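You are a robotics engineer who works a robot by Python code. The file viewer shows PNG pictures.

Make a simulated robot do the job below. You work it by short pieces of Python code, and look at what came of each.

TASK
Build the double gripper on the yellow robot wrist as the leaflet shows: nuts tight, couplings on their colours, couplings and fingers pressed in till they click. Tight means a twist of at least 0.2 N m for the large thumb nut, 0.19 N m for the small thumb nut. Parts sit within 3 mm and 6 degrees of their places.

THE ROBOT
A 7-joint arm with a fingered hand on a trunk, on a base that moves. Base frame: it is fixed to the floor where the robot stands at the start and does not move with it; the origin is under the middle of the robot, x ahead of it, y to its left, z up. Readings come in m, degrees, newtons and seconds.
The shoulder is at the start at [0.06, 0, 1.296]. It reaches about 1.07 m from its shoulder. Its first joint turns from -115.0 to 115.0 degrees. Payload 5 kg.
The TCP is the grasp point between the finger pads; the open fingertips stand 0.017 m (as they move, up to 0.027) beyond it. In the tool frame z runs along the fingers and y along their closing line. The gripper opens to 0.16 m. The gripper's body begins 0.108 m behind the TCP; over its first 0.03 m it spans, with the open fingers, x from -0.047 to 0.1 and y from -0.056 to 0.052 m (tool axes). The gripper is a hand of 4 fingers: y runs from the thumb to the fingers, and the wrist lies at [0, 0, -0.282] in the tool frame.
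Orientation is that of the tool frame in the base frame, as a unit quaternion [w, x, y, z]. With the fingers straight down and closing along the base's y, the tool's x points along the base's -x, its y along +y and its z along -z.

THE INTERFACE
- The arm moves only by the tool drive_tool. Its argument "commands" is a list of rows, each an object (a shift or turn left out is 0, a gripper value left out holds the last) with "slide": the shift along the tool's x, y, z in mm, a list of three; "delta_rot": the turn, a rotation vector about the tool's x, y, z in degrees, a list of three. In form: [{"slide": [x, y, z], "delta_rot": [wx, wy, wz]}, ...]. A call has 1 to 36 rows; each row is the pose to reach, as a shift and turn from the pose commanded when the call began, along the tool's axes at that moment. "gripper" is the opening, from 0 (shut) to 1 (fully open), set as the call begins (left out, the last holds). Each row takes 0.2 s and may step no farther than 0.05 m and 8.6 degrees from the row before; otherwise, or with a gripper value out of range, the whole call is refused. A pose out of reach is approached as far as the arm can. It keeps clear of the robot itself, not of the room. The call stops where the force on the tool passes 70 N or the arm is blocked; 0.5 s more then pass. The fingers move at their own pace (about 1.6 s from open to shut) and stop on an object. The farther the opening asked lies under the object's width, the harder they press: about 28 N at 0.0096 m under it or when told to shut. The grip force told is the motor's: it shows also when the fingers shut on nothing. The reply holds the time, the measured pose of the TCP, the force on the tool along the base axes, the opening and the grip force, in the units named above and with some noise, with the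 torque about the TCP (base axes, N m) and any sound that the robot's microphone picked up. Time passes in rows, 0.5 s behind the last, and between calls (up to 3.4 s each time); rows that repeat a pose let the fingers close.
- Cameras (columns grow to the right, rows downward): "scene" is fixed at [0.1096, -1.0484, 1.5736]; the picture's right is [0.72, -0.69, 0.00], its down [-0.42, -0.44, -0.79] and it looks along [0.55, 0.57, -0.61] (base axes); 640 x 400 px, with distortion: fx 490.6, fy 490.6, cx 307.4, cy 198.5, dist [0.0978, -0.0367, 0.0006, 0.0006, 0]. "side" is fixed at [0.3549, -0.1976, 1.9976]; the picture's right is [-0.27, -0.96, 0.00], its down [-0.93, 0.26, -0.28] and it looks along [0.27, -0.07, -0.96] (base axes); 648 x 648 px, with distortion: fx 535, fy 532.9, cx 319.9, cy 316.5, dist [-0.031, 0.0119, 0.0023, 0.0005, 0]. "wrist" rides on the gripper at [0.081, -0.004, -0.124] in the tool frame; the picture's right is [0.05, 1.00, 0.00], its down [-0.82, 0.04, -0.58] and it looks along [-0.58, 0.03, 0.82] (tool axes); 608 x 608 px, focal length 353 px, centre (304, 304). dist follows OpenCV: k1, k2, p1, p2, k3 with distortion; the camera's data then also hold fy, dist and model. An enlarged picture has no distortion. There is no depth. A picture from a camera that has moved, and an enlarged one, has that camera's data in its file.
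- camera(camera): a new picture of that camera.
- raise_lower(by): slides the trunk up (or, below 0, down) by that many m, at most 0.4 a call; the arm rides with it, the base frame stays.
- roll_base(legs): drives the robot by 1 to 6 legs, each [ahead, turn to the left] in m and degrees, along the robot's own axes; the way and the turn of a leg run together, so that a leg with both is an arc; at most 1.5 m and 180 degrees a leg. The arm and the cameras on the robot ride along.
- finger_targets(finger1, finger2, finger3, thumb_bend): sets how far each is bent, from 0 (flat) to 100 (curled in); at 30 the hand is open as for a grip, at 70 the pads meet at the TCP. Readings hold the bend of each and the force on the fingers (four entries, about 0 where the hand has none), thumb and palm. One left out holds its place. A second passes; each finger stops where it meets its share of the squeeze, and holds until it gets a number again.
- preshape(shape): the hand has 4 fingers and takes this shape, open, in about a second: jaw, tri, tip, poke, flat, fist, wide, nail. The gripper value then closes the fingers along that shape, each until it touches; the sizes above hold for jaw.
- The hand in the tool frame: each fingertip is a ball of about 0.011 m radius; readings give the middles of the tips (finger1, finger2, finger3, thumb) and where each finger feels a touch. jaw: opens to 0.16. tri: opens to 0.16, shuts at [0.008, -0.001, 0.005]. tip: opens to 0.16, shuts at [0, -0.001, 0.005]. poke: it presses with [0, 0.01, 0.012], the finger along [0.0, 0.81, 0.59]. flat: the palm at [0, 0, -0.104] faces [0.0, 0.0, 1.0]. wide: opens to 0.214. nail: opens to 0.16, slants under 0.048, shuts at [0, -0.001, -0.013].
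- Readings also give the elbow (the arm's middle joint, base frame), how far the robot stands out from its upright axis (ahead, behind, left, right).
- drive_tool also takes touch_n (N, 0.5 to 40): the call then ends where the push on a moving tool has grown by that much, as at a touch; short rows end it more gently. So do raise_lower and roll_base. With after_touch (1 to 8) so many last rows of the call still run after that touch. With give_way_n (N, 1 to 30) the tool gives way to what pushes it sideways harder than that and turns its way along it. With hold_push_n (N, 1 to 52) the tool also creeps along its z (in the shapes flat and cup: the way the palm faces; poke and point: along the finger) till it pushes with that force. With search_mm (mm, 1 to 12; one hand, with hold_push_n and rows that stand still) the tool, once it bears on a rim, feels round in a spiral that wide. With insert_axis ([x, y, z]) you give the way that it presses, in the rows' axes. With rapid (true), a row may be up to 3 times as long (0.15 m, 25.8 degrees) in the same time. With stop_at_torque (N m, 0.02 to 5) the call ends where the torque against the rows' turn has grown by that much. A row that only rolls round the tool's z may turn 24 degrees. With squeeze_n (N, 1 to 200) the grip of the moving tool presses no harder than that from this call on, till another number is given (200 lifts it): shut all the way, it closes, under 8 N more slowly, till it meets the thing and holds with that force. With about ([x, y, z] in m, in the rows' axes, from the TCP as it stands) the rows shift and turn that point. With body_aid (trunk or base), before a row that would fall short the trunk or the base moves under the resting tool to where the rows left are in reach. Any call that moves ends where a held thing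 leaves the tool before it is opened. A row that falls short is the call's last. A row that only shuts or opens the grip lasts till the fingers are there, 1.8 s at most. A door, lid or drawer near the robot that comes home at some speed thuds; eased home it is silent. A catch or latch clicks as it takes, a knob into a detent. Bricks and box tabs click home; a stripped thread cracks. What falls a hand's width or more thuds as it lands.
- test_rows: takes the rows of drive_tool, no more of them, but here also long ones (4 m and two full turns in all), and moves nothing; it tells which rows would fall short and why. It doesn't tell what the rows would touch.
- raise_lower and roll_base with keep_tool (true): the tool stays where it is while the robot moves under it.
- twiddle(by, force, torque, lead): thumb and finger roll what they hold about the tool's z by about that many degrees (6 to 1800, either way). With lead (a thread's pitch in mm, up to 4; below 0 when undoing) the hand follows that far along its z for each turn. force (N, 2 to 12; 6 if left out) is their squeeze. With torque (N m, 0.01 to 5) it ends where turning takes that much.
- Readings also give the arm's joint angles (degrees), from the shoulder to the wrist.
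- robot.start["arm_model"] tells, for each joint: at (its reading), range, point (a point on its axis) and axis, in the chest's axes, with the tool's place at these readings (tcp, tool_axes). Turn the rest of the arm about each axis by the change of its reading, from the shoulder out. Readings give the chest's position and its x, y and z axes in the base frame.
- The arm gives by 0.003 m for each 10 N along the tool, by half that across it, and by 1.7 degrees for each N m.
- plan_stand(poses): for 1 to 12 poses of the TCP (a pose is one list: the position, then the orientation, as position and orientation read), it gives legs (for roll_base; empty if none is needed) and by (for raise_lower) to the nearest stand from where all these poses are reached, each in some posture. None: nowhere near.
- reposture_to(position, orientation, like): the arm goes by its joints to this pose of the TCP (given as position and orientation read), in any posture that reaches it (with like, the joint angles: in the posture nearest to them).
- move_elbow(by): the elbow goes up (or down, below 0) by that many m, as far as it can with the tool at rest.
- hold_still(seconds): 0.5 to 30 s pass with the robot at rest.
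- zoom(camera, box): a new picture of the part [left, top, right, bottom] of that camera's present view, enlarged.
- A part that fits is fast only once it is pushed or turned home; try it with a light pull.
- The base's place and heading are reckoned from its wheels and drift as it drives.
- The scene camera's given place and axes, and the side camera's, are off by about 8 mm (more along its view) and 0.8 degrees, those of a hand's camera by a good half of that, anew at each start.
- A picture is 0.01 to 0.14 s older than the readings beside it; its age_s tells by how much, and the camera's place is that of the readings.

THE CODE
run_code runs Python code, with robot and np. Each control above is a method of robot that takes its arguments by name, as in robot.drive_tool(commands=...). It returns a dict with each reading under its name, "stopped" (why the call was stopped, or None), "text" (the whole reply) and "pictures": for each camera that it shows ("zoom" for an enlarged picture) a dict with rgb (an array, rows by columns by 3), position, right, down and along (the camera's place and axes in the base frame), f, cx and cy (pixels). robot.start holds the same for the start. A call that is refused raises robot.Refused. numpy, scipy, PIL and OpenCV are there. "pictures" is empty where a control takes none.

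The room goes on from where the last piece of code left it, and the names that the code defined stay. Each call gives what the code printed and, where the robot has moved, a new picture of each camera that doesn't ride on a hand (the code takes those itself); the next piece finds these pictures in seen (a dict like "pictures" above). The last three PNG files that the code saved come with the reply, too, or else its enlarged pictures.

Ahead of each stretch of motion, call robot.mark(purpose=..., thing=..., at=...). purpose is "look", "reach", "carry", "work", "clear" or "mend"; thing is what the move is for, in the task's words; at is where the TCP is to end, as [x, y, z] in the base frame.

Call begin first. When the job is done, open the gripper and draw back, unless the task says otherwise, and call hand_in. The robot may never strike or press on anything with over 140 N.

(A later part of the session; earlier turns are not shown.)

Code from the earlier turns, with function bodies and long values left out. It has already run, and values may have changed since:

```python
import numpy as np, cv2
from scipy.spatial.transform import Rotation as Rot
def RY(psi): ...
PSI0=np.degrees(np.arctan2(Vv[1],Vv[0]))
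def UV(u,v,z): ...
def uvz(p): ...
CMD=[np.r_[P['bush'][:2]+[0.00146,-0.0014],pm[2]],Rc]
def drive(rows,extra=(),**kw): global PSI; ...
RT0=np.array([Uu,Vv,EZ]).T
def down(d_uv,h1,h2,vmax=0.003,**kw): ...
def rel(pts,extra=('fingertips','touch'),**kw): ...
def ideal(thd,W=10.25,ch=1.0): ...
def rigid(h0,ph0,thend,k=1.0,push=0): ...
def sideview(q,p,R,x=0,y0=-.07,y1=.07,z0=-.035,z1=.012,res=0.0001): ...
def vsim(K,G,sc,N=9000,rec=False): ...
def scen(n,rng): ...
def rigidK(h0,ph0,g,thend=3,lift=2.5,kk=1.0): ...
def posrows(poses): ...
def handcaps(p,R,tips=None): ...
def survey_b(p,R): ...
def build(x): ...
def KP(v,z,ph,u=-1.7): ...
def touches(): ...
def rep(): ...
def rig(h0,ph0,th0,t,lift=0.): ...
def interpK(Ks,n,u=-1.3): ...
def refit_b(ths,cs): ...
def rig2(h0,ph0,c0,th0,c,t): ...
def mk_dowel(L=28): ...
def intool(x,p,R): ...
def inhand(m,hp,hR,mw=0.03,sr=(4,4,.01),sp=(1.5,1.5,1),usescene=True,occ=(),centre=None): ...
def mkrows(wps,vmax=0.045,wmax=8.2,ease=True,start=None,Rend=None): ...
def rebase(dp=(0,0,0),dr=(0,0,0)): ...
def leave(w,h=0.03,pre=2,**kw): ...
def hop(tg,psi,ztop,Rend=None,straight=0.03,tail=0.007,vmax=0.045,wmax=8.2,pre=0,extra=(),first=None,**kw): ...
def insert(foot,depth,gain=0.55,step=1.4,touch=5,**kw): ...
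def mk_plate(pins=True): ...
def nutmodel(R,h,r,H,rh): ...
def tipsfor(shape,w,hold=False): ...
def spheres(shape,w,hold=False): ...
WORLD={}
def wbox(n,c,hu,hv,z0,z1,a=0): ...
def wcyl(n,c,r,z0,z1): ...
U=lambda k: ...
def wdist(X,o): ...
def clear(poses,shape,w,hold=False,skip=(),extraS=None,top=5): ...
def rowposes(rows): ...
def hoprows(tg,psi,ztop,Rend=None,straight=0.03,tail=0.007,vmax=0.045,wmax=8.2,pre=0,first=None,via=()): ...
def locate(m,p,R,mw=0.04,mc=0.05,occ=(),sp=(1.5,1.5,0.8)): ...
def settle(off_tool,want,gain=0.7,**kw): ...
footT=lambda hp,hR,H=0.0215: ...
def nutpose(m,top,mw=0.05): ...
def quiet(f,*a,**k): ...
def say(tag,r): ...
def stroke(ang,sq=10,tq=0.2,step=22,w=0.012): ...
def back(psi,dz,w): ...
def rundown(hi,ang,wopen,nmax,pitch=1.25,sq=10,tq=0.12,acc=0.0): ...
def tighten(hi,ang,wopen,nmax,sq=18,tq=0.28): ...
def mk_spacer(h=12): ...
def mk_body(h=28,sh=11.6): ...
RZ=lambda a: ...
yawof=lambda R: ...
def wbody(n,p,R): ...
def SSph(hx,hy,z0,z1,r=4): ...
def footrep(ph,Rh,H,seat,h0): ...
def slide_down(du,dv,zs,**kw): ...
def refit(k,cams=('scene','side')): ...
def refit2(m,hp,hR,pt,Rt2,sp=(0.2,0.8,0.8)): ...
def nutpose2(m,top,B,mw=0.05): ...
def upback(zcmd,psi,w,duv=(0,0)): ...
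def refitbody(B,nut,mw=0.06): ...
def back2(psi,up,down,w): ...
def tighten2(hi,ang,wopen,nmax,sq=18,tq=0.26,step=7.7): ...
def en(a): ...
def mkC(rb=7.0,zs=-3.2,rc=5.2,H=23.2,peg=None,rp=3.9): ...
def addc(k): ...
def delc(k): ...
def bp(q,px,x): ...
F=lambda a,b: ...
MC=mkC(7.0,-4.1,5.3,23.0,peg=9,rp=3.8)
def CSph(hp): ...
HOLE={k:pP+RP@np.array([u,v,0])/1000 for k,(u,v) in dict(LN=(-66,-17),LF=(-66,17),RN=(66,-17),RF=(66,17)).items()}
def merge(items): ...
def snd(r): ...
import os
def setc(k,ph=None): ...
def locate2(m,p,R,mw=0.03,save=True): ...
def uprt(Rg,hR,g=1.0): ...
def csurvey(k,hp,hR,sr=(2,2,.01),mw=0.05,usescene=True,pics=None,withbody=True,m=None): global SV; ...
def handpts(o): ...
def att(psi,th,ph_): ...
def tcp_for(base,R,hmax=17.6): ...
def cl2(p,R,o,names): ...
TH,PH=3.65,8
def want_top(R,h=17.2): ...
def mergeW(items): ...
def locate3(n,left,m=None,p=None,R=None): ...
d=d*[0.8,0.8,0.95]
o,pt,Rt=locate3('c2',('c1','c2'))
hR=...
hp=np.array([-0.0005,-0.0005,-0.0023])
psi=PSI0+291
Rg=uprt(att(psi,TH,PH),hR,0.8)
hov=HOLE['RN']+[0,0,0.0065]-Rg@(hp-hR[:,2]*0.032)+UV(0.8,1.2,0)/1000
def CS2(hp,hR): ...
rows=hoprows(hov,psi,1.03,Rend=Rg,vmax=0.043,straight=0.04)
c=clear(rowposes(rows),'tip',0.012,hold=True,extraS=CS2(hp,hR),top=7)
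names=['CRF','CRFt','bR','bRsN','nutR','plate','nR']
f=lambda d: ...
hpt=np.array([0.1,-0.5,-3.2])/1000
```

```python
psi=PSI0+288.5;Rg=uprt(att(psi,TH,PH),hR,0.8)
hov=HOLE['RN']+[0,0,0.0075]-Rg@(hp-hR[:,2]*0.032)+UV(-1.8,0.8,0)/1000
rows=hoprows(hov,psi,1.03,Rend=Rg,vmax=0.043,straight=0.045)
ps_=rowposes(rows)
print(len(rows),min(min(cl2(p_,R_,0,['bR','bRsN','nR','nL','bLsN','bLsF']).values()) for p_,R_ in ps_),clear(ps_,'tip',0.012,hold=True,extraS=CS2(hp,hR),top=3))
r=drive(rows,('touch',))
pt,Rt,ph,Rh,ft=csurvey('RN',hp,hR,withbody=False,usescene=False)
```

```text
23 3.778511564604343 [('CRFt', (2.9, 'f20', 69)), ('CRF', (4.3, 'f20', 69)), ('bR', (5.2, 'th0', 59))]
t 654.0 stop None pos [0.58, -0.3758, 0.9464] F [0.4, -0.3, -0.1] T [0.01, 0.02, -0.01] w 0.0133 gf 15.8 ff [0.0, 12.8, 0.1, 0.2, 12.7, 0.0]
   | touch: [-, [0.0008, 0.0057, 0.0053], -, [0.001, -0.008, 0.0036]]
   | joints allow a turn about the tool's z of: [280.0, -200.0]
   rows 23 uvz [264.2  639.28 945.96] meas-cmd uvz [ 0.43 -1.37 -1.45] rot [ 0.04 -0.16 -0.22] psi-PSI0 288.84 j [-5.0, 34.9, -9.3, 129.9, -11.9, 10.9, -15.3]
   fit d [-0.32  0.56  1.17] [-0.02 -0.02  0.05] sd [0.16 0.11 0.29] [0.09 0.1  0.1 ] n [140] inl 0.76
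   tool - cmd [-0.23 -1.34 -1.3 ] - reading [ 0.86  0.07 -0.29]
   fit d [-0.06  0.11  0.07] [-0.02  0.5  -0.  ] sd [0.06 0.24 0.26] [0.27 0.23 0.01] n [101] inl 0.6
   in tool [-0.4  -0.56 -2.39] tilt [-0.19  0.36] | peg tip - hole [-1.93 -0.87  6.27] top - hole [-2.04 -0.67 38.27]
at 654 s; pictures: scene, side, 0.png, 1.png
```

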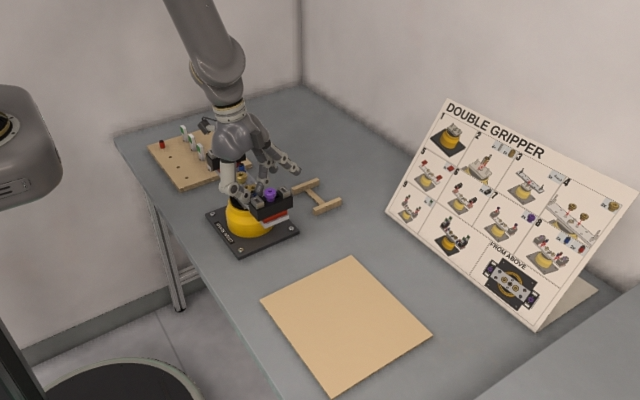

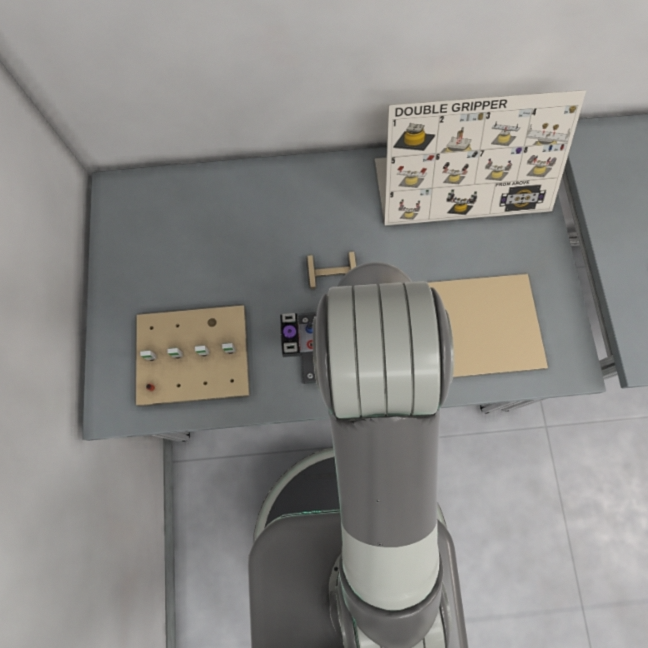

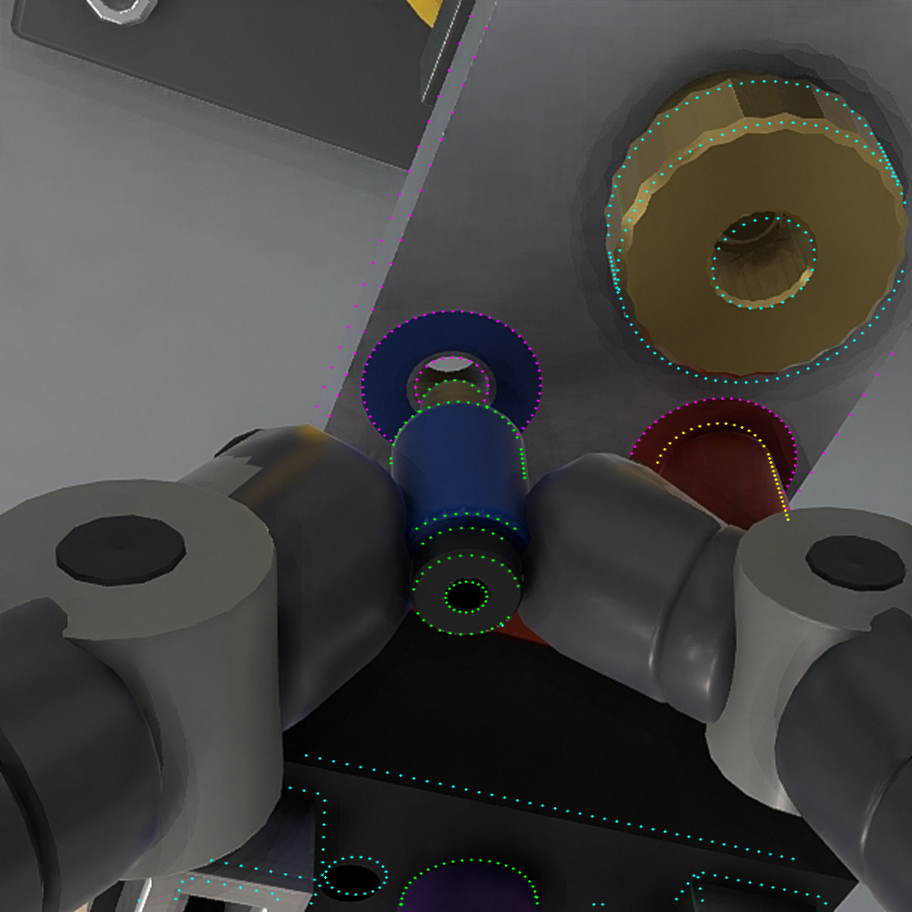

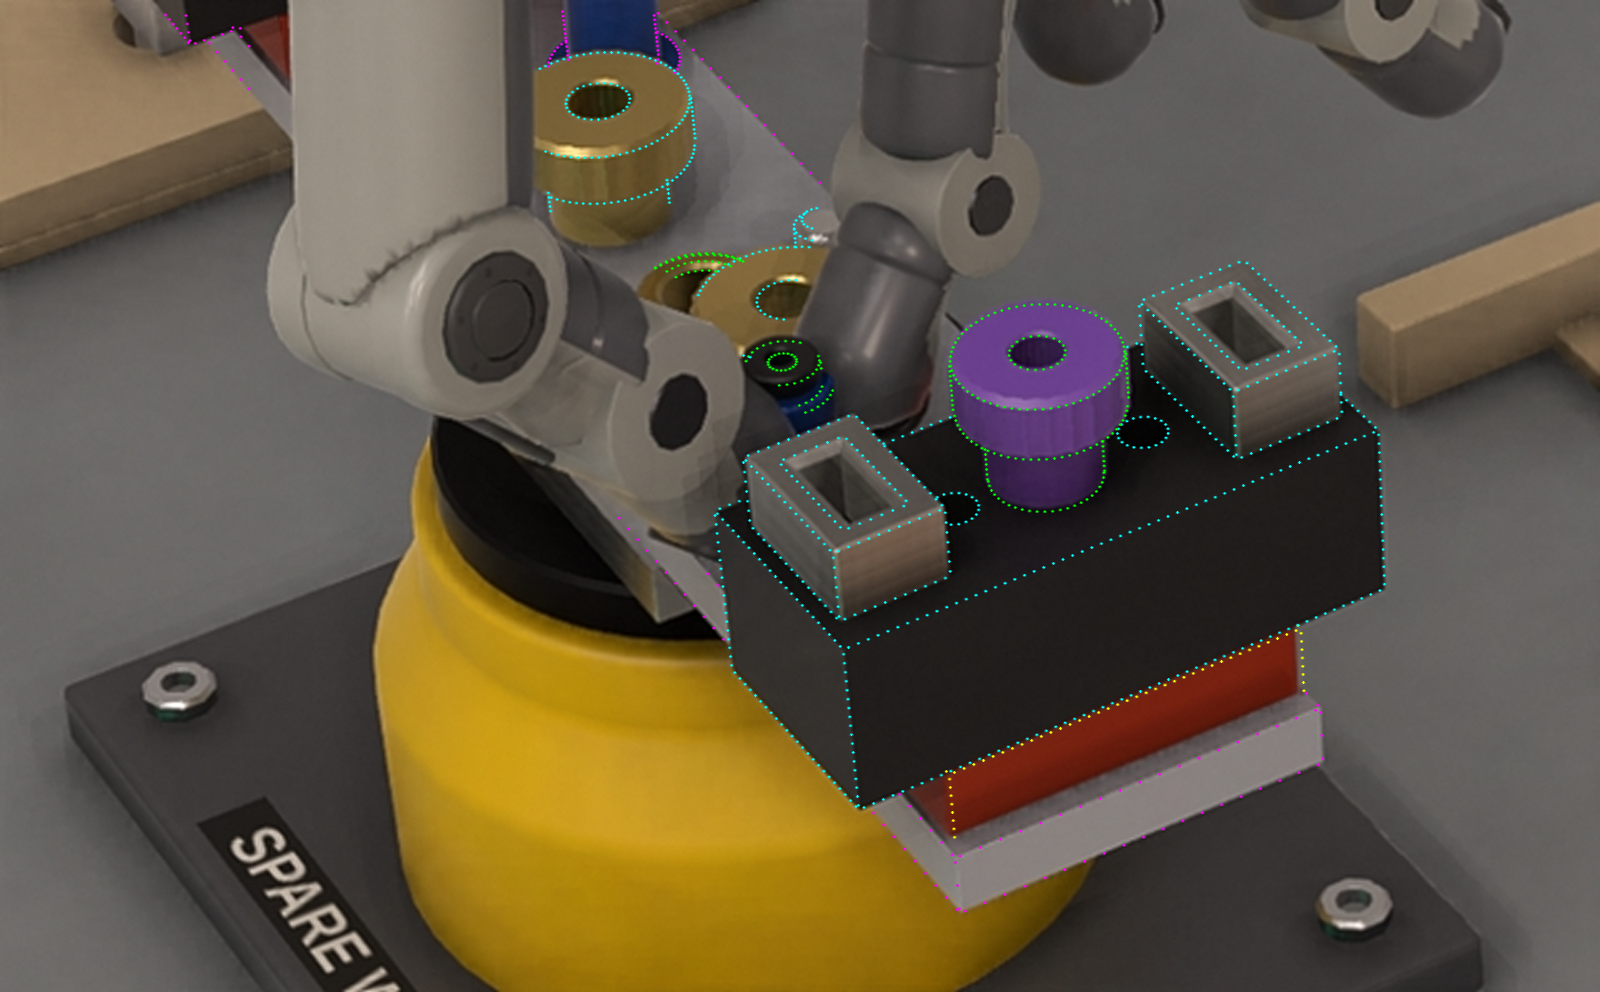

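```python
hp,hR=Rt.T@(ph-pt),Rt.T@Rh
r=rel([(0.9,0.35,-1.6),(1.5,0.55,-4.2)],extra=('touch',))
pt,Rt,ph,Rh,ft=csurvey('RN',hp,hR,withbody=False,usescene=True)
```

```text
t 654.8 stop None pos [0.5788, -0.3782, 0.9418] F [0.2, -0.5, 0.1] T [0.0, -0.01, -0.02] w 0.0122 gf 16.4 ff [0.0, 12.7, 0.1, 0.0, 12.4, 0.0]
   | touch: [-, [0.0008, 0.0057, 0.0053], -, [0.0003, -0.0078, 0.0043]]
   | joints allow a turn about the tool's z of: [280.0, -210.0]
   rows 2 uvz [266.62 638.12 941.94] meas-cmd uvz [ 1.35 -3.08 -1.27] rot [ 0.05 -0.21 -0.15] psi-PSI0 288.91 j [-4.7, 35.4, -9.3, 130.0, -11.8, 10.2, -15.3]
   cmd moved [ 1.5   0.55 -4.2 ] reading uvz [265.3 638.5 941.8]
   fit d [-0.26  1.76  0.65] [-0.02 -0.01  0.09] sd [0.16 0.11 0.29] [0.09 0.1  0.1 ] n [139] inl 0.74
   tool - cmd [ 0.22 -3.23 -0.98] - reading [ 0.24 -0.53  0.43]
   fit d [0.15 0.51 0.35] [0.25 0.21 0.  ] sd [0.06 0.07 0.08] [0.29 0.23 0.01] n [110, 56] inl 0.57
   in tool [ 0.05 -0.42 -2.81] tilt [-0.09  0.64] | peg tip - hole [-0.56 -2.41  2.75] top - hole [-0.61 -2.06 34.74]
at 655 s; pictures: scene, side, 0.png, 1.png
```

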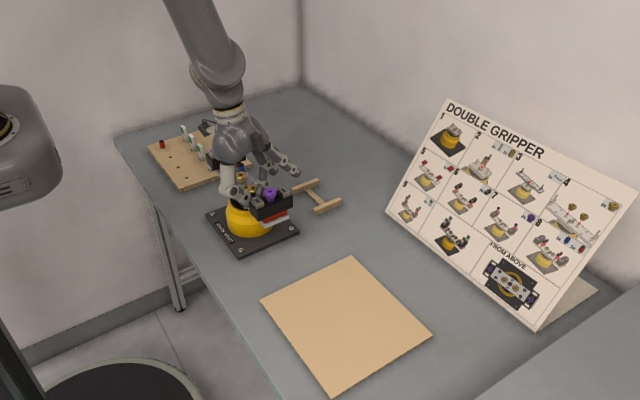

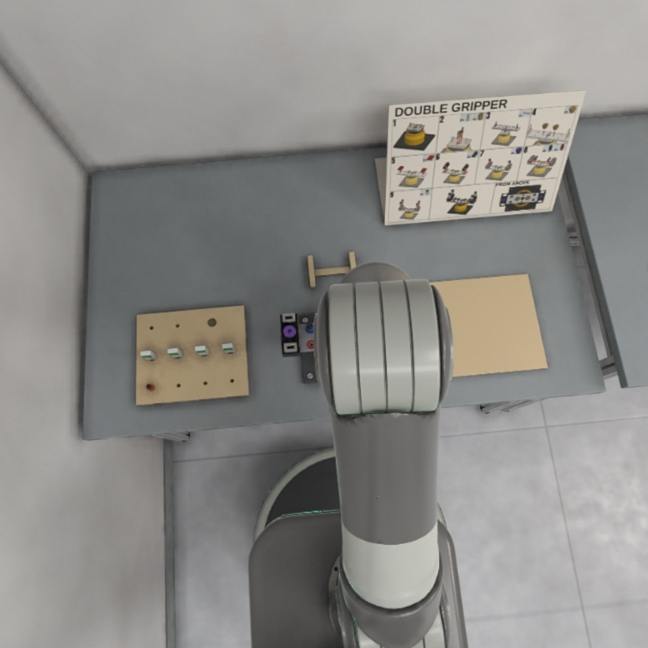

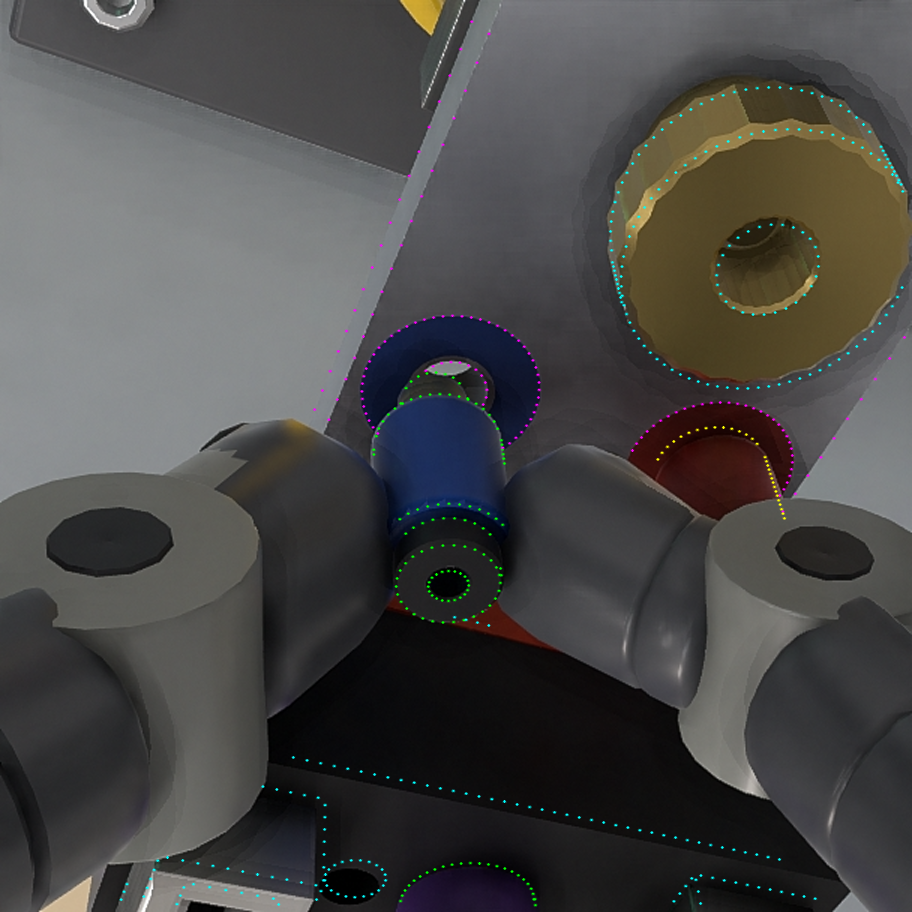

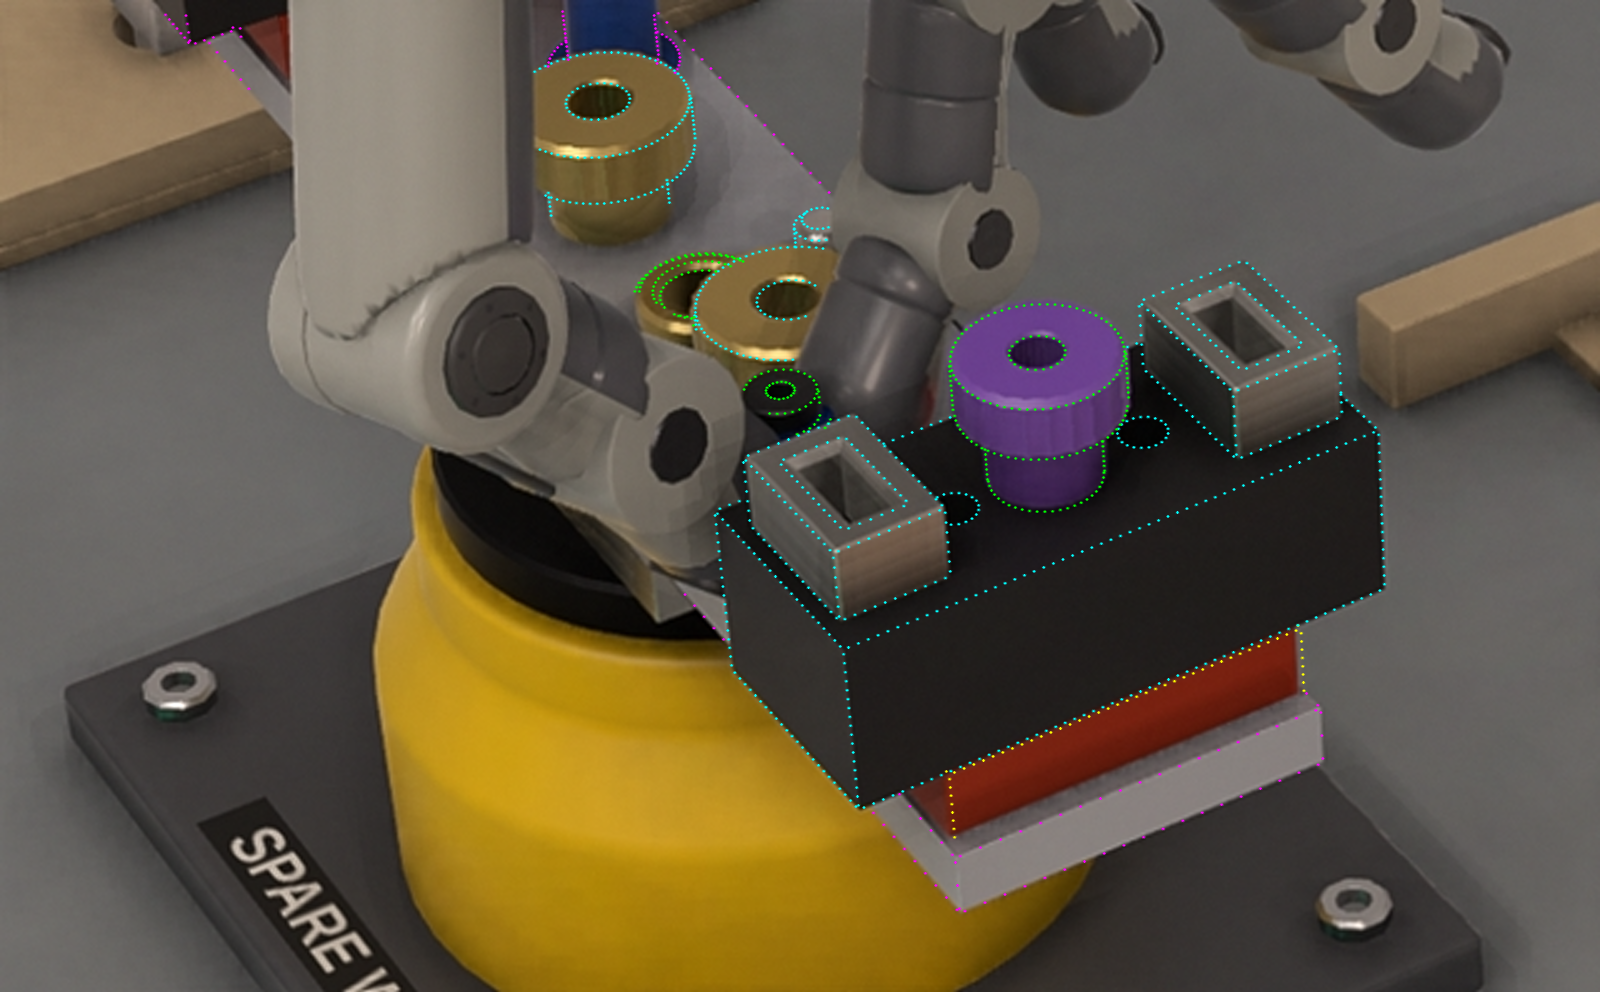

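```python
hp,hR=Rt.T@(ph-pt),Rt.T@Rh
r=rel([(0.35,1.6,-1.0)],extra=('touch',))
pt,Rt,ph,Rh,ft=csurvey('RN',hp,hR,withbody=False,usescene=True)
for f_ in('0.png','1.png'): os.remove(f_)
```

```text
t 655.2 stop None pos [0.5805, -0.3777, 0.9412] F [-0.4, 0.0, 0.1] T [0.05, -0.01, 0.0] w 0.0121 gf 16.6 ff [0.1, 12.6, 0.0, 0.0, 12.6, 0.0]
   | touch: [-, [0.0006, 0.005, 0.0049], -, [0.0006, -0.0084, 0.0032]]
   | joints allow a turn about the tool's z of: [280.0, -210.0]
   rows 1 uvz [264.98 639.89 942.43] meas-cmd uvz [-0.63 -2.92  0.23] rot [ 0.04 -0.15 -0.24] psi-PSI0 288.81 j [-4.8, 35.5, -9.2, 129.7, -11.8, 10.3, -15.3]
   cmd moved [ 0.35  1.6  -1.  ] reading uvz [264.4 640.1 941.2]
   fit d [-0.15  1.79 -0.13] [-0.02 -0.    0.05] sd [0.16 0.11 0.29] [0.09 0.1  0.1 ] n [138] inl 0.77
   tool - cmd [-0.45 -3.21  0.01] - reading [ 0.72 -0.49  1.02]
   fit d [-0.04 -0.07 -0.24] [-0.15  0.13  0.  ] sd [0.06 0.08 0.09] [0.24 0.22 0.01] n [109, 55] inl 0.61
   in tool [ 0.02 -0.47 -2.56] tilt [-0.22  0.73] | peg tip - hole [-0.73 -0.86  2.5 ] top - hole [-0.86 -0.45 34.49]
at 655 s; pictures: scene, side, 1523_zoom.png, 1524_zoom.png
```

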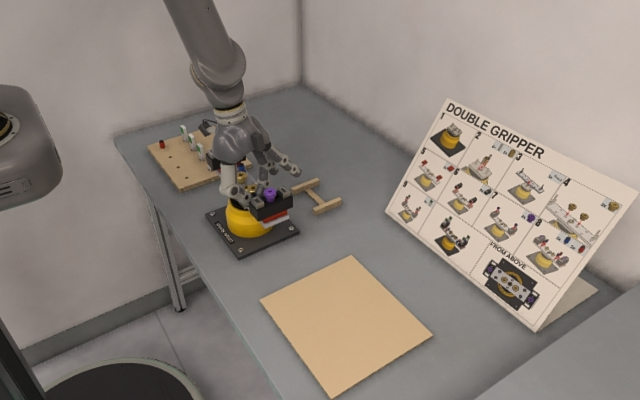

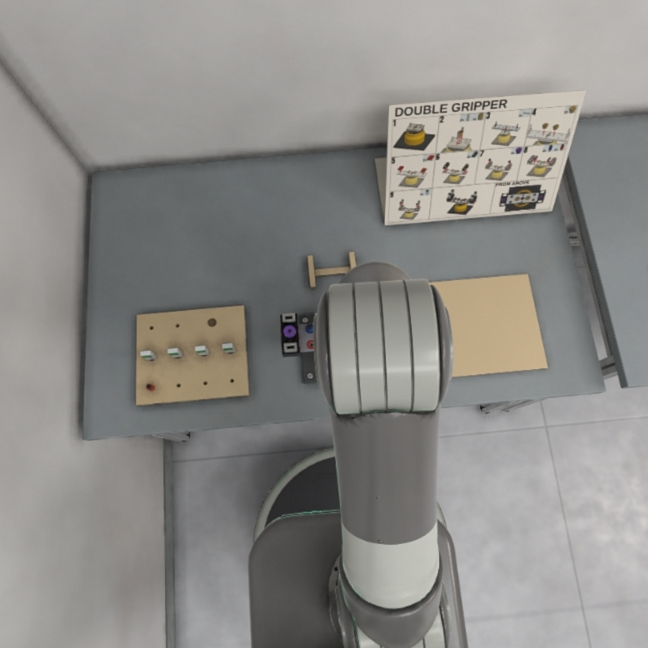

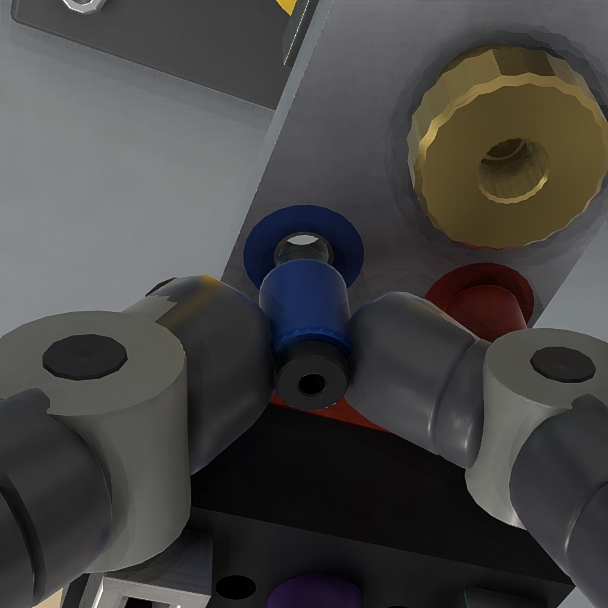

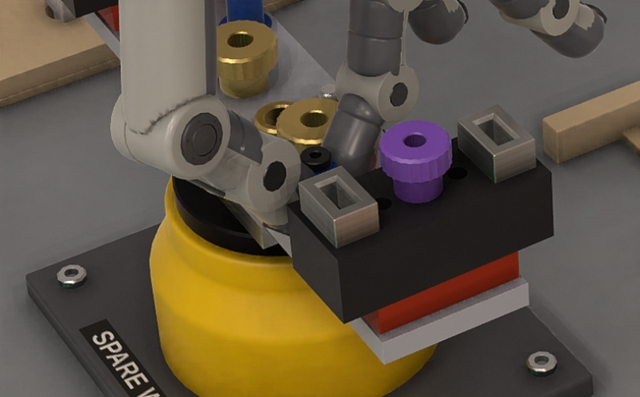

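```python
hp,hR=Rt.T@(ph-pt),Rt.T@Rh
r=rel([(0.45,0.35,-z) for z in np.arange(0.8,7.5,1.1)],touch_n=3.5,extra=('touch',));print(snd(r))
pt,Rt,ph,Rh,ft=csurvey('RN',hp,hR,withbody=False,usescene=True)
```

```text
t 657.1 stop stopped in row 7: the force on the tool changed by as much as was asked; the commanded pose now lies on the row's line, as far along as the tool got pos [0.5815, -0.3799, 0.9356] F [-0.3, 0.2, 0.1] T [0.0, 0.02, -0.01] w 0.0117 gf 16.2 ff [0.0, 12.4, 0.1, 0.0, 12.7, 0.0]
   | touch: [-, [0.0011, 0.0064, 0.0052], -, [0.0018, -0.0087, 0.0045]]
   | joints allow a turn about the tool's z of: [280.0, -210.0]
   | stopped in row 7: the force on the tool changed by as much as was asked; the commanded pose now lies on the row's line, as far along as the tool got
   rows 7 uvz [265.58 640.19 936.14] meas-cmd uvz [-0.49 -2.97 -0.01] rot [-0.01 -0.18 -0.24] psi-PSI0 288.81 j [-4.6, 36.5, -9.2, 129.3, -11.7, 9.7, -15.1]
   cmd moved [ 0.45  0.35 -6.06] reading uvz [266.4 641.5 935.6]
[]
   fit d [ 0.62  1.35 -0.32] [-0.02  0.    0.04] sd [0.17 0.12 0.31] [0.1 0.1 0.1] n [119] inl 0.85
   tool - cmd [-0.46 -2.24  0.45] - reading [-0.82 -0.55  1.  ]
   fit d [ 0.18 -0.01 -0.08] [ 0.45  0.77 -0.  ] sd [0.06 0.09 0.1 ] [0.34 0.24 0.01] n [101, 38] inl 0.64
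   in tool [ 0.03 -0.29 -2.47] tilt [-0.11  1.66] | peg tip - hole [-0.41  0.12 -3.2 ] top - hole [-0.47  1.05 28.79]
at 657 s; pictures: scene, side, 0.png, 1.png
```

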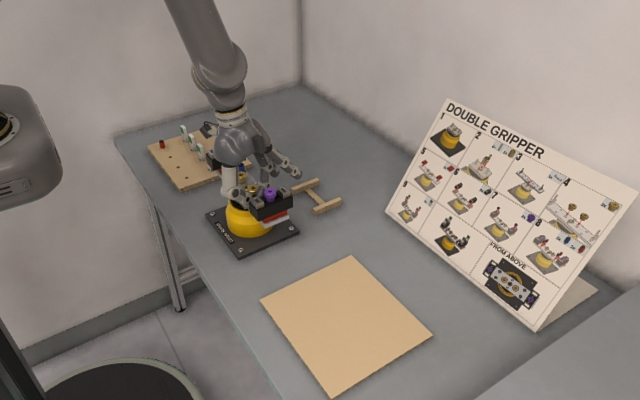

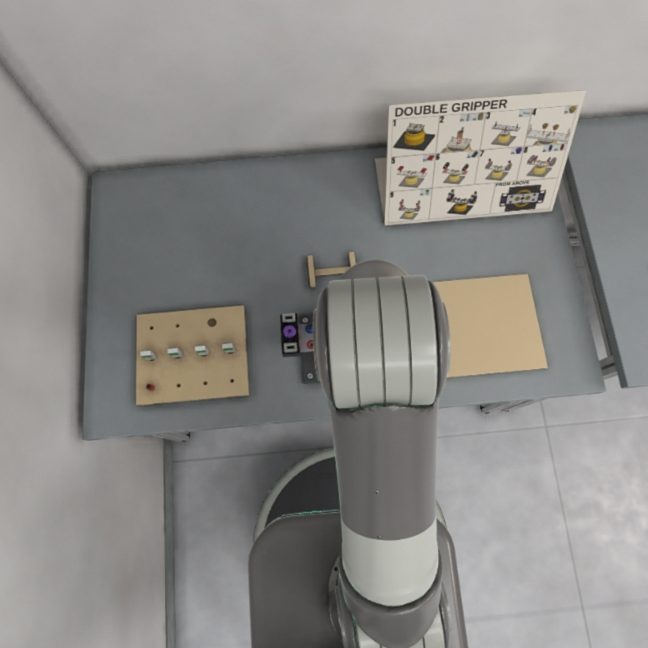

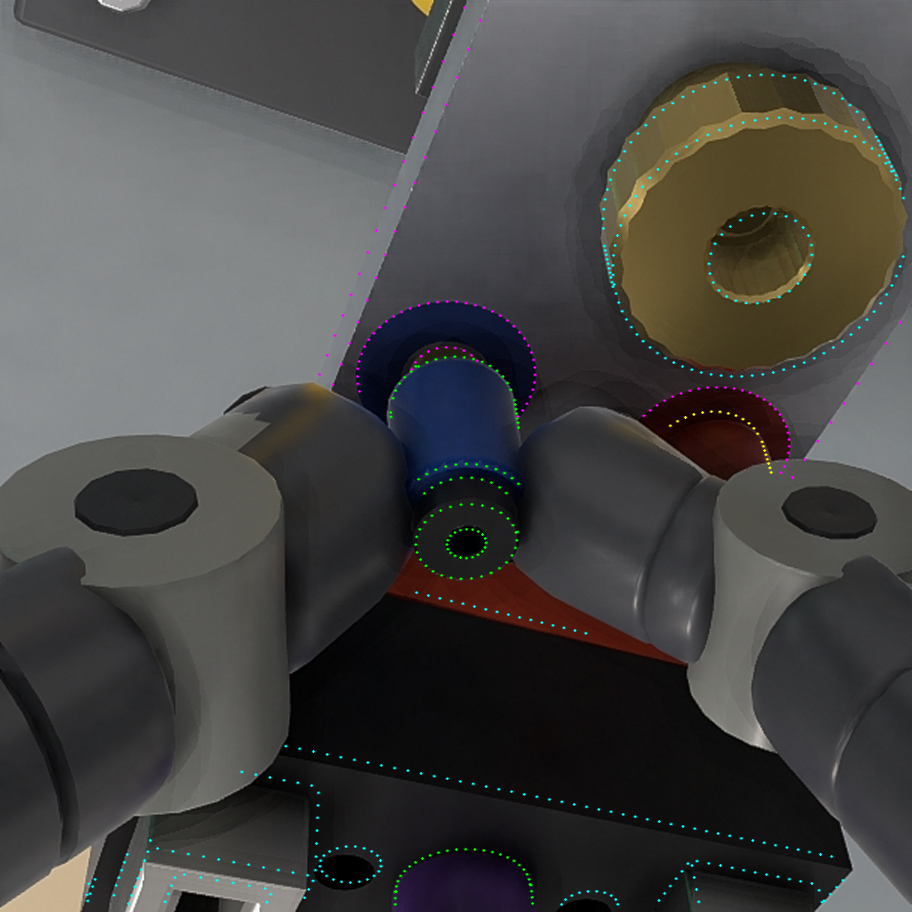

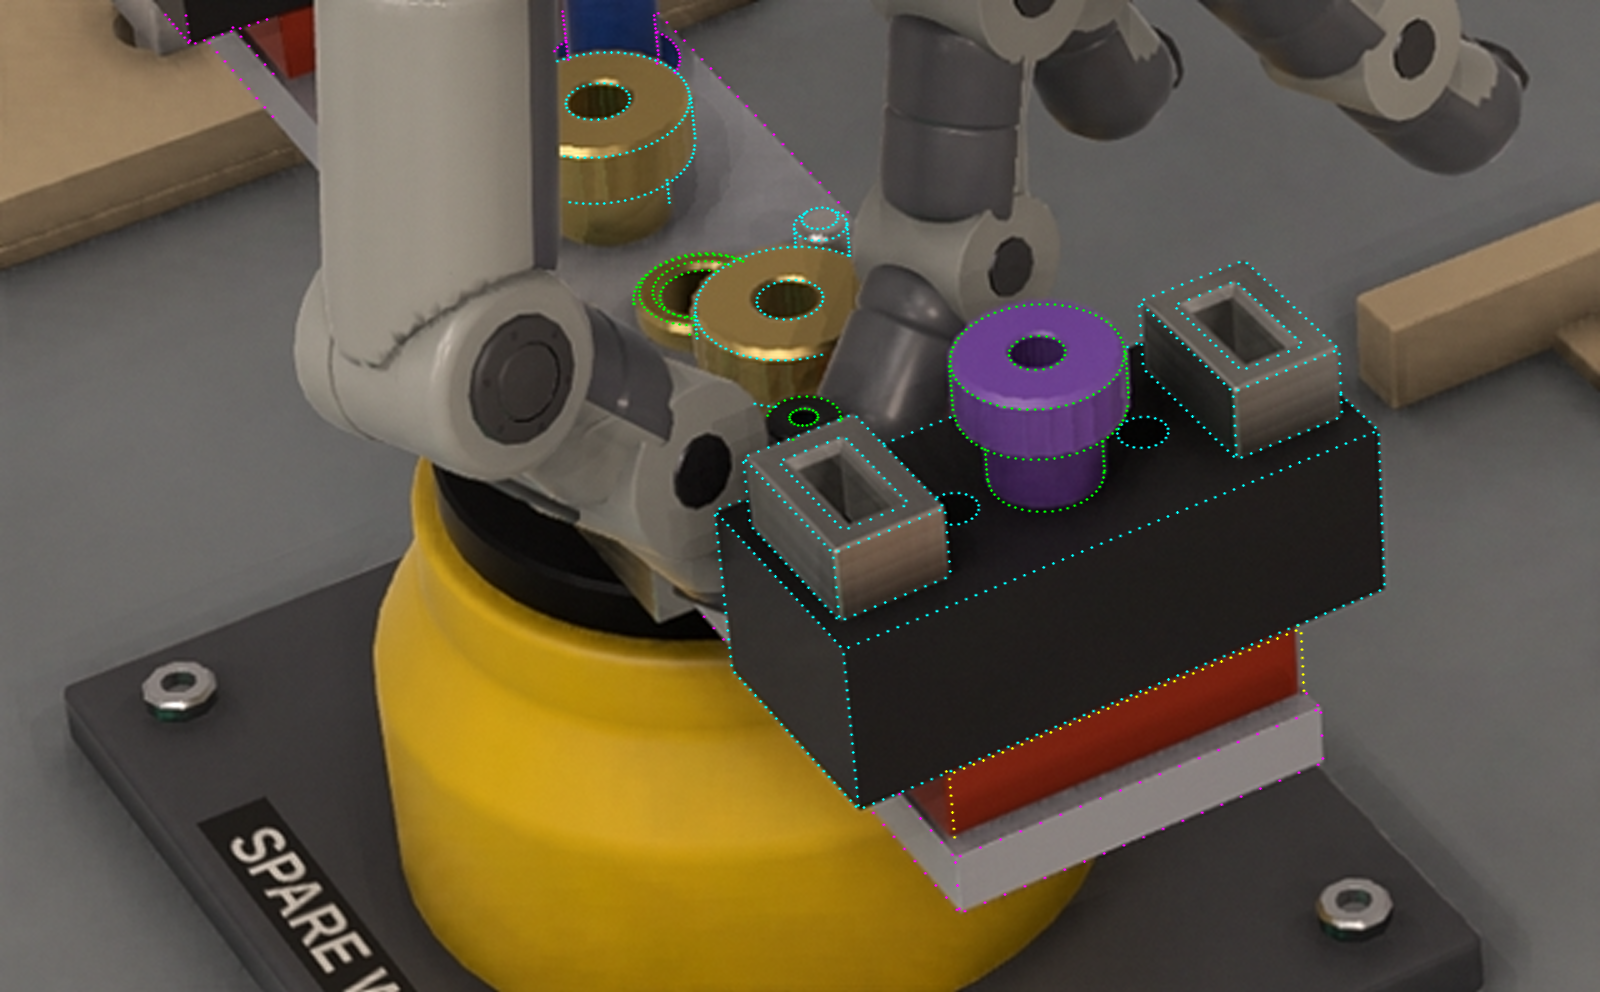

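```python
hp,hR=Rt.T@(ph-pt),Rt.T@Rh
r=rel([(0.1,-0.7,-z) for z in (0.6,1.7,2.8,3.8,3.8,3.8)],touch_n=11,extra=('touch','mean force','fingertips'));print(snd(r))
pt,Rt,ph,Rh,ft=csurvey('RN',hp,hR,withbody=False,usescene=False)
```

```text
t 658.5 stop None pos [0.5823, -0.3785, 0.935] F [-1.0, 1.3, 7.7] T [0.01, 0.04, 0.03] w 0.0117 gf 15.9 ff [0.0, 15.7, 0.1, 0.0, 13.9, 0.2]
   | mean force: [-1.55, 0.33, 6.87]
   | fingertips: [[0.0301, 0.0957, 0.004], [-0.0004, 0.0128, 0.0065], [-0.0294, 0.1059, -0.0005], [-0.0002, -0.0177, 0.0032]]
   | touch: [-, [0.0003, 0.0084, 0.0051], -, [0.0006, -0.0079, 0.0039]]
   | joints allow a turn about the tool's z of: [280.0, -210.0]
   rows 6 uvz [266.25 640.72 935.89] meas-cmd uvz [ 0.08 -1.73  3.54] rot [ 0.16 -0.25 -0.13] psi-PSI0 288.93 j [-4.6, 36.6, -9.2, 129.3, -11.6, 9.3, -15.0]
   cmd moved [ 0.1 -0.7 -3.8] reading uvz [264.9 642.  935. ]
[]
   fit d [-0.47  1.24 -1.27] [-0.03  0.01  0.06] sd [0.19 0.12 0.33] [0.1 0.1 0.1] n [114] inl 0.81
   tool - cmd [-0.2  -1.56  3.  ] - reading [ 1.07 -1.1   0.35]
   fit d [-0.09 -0.17  0.14] [-0.02 -0.53 -0.  ] sd [0.06 0.24 0.27] [0.37 0.24 0.01] n [101] inl 0.55
   in tool [-0.17 -0.37 -2.59] tilt [-0.02  0.97] | peg tip - hole [ 0.1   0.45 -4.31] top - hole [ 0.09  1.   27.68]
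at 659 s; pictures: scene, side, 0.png, 1.png
```

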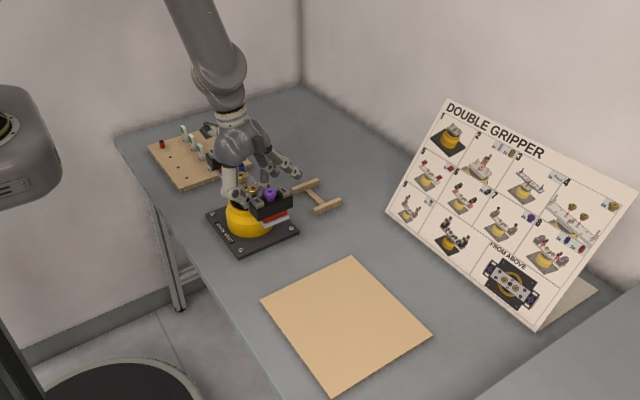

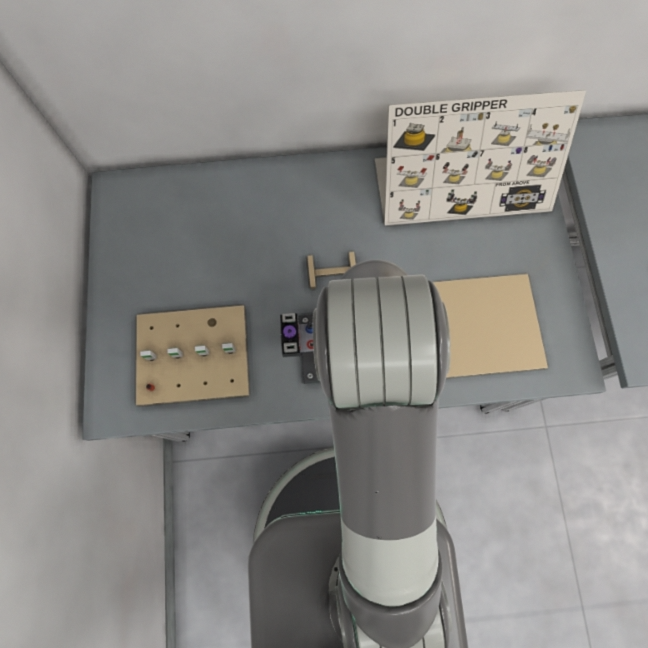

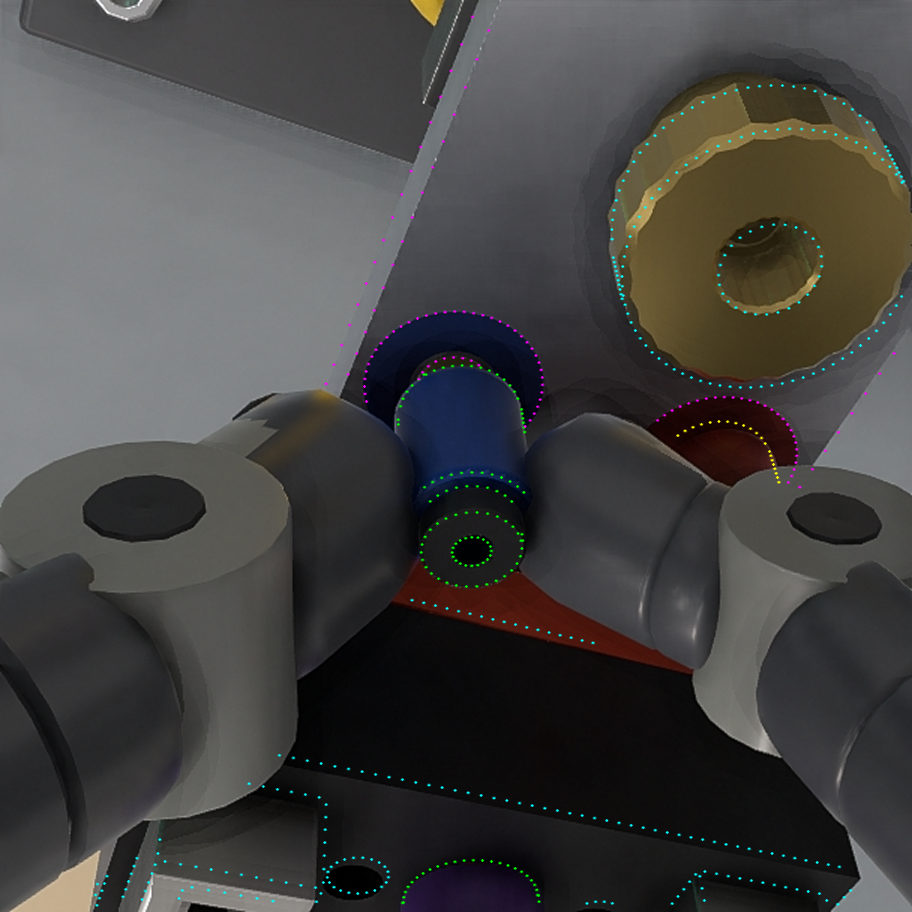

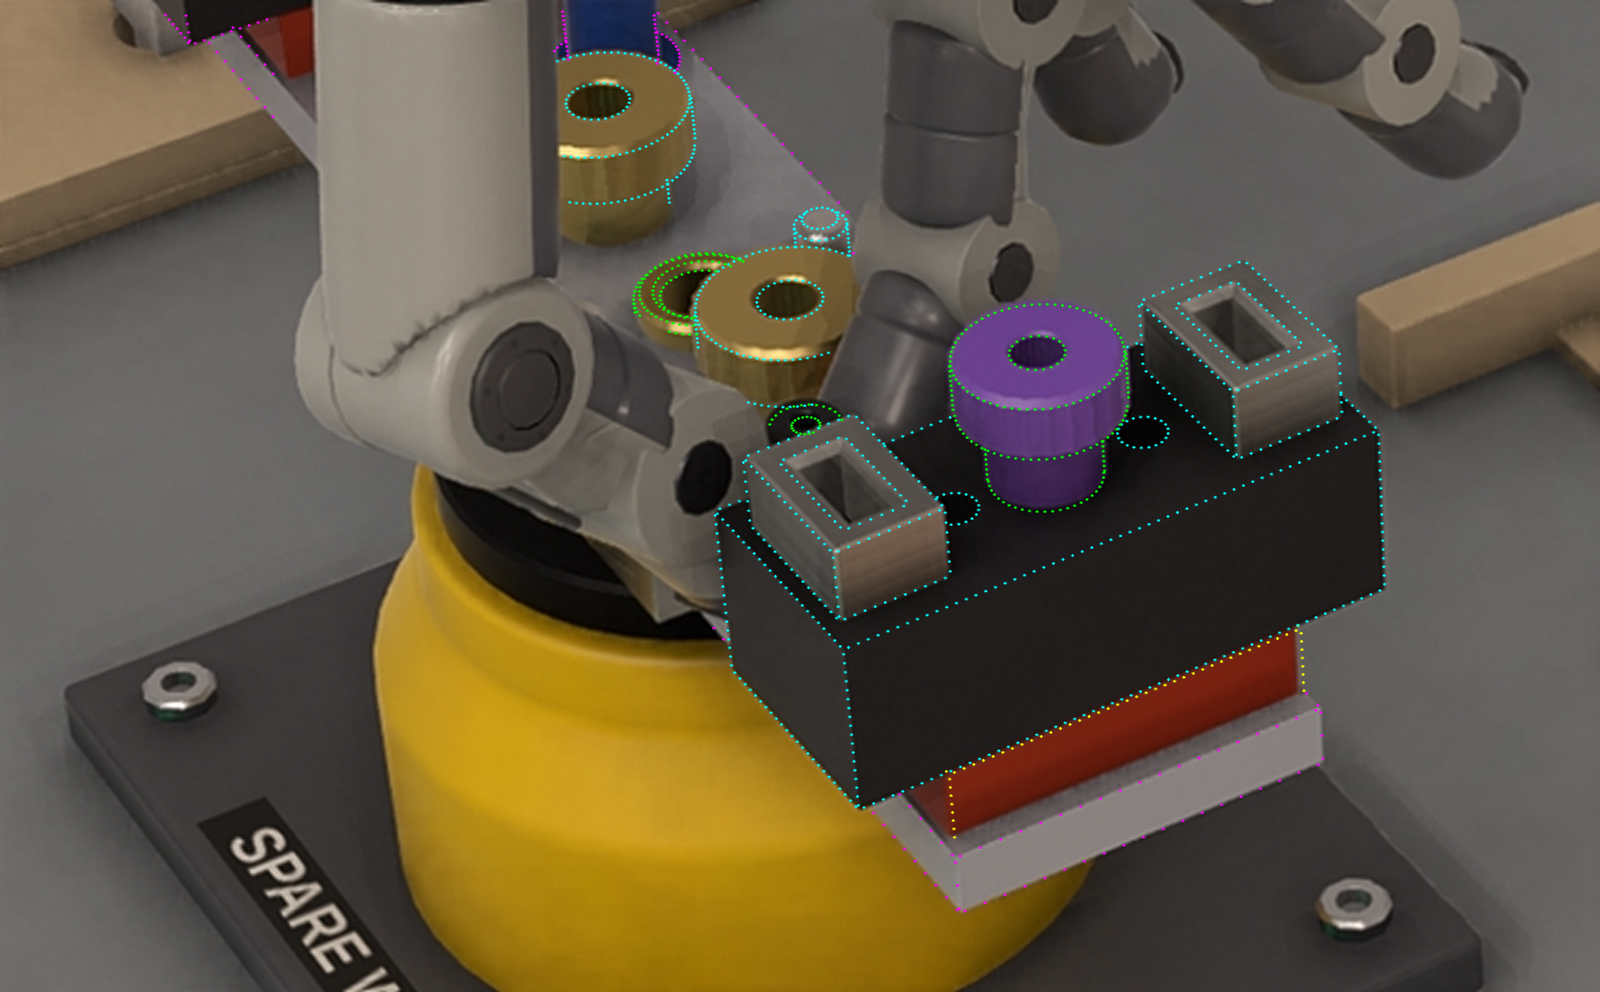

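```python
robot.mark(purpose='work',thing='blue coupling',at=[float(x) for x in HOLE['RN']+[0,0,0.0355]])
r=rel([(0,-0.3,3.0)],extra=('touch',))
Rn=RY(PSI0+281);VG=np.array([-0.6,-0.7,0])/1000
tgt=HOLE['RN']+[0,0,0.0277+0.019]-Rn@VG+UV(0.2,1.2,0)/1000
rv=np.degrees(Rot.from_matrix(CMD[1].T@Rn).as_rotvec());d=tgt-CMD[0];print((uvz(d)*1000).round(1),rv.round(1))
rows=[dict(slide=[0,0,0])]
for fz,fr in((0.12,0),(0.35,0),(0.65,0.25),(0.9,0.7),(1,1)):
    rows.append(dict(slide=(CMD[1].T@np.r_[d[:2]*fr,d[2]*fz]*1000).round(2).tolist(),delta_rot=(rv*fr).round(2).tolist()))
r=drive(rows,('touch','fingertips'),gripper=0.0195/0.16);print(snd(r))
hpv=Rn.T@(HOLE['RN']+[0,0,0.0277]-CMD[0])
pt,Rt,ph,Rh,ft=csurvey('RN',hpv,Rn.T@RT0,withbody=False,usescene=True,sr=(3,3,.01))
```

```text
t 659.0 stop None pos [0.5812, -0.3792, 0.9355] F [0.7, 0.1, -1.0] T [0.03, -0.03, 0.03] w 0.0116 gf 16.3 ff [0.1, 13.2, 0.2, 0.0, 11.8, 0.1]
   | touch: [-, [0.0009, 0.0065, 0.0052], -, [0.0014, -0.0079, 0.004]]
   | joints allow a turn about the tool's z of: [280.0, -210.0]
   rows 1 uvz [266.35 639.9  934.6 ] meas-cmd uvz [ 0.18 -2.25 -0.75] rot [ 0.04 -0.12 -0.22] psi-PSI0 288.83 j [-4.6, 36.4, -9.2, 129.5, -11.6, 9.4, -15.0]
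   cmd moved [-0.  -0.3  3. ] reading uvz [265.8 641.  935.5]
[-0.9 -1.1 21.6] [3.9 8.3 7.8]
t 661.3 stop None pos [0.5799, -0.3778, 0.9577] F [0.2, -0.2, -0.7] T [0.0, -0.01, -0.03] w 0.019 gf 0.1 ff [0.0, 0.0, 0.1, 0.1, 0.1, 0.0]
   | fingertips: [[0.0304, 0.1232, -0.0138], [0.0001, 0.0202, 0.0052], [-0.0294, 0.1205, -0.0119], [0.0001, -0.0217, 0.004]]
   | joints allow a turn about the tool's z of: [280.0, -190.0]
   rows 6 uvz [265.45 639.76 958.42] meas-cmd uvz [ 0.15 -1.35  1.49] rot [ 0.04 -0.15 -0.34] psi-PSI0 280.66 j [9.3, 34.2, 1.4, 124.8, -8.5, 24.1, -23.3]
[]
   fit d [-0.31  0.9  -0.82] [-0.01  0.01  0.11] sd [0.12 0.11 0.29] [0.1 0.1 0.1] n [137] inl 0.74
   tool - cmd [-0.05 -1.83  1.61] - reading [ 0.59 -0.24  0.84]
   fit d [-0.36  1.35 -0.83] [ 0.49  0.46 -0.  ] sd [0.08 0.04 0.12] [0.24 0.31 0.01] n [169, 40] inl 0.55
   in tool [-0.08 -0.45 19.83] tilt [ 0.3  -0.53] | peg tip - hole [-0.53 -0.17 -3.52] top - hole [-0.36 -0.47 28.48]
at 661 s; pictures: scene, side, 0.png, 1.png
```

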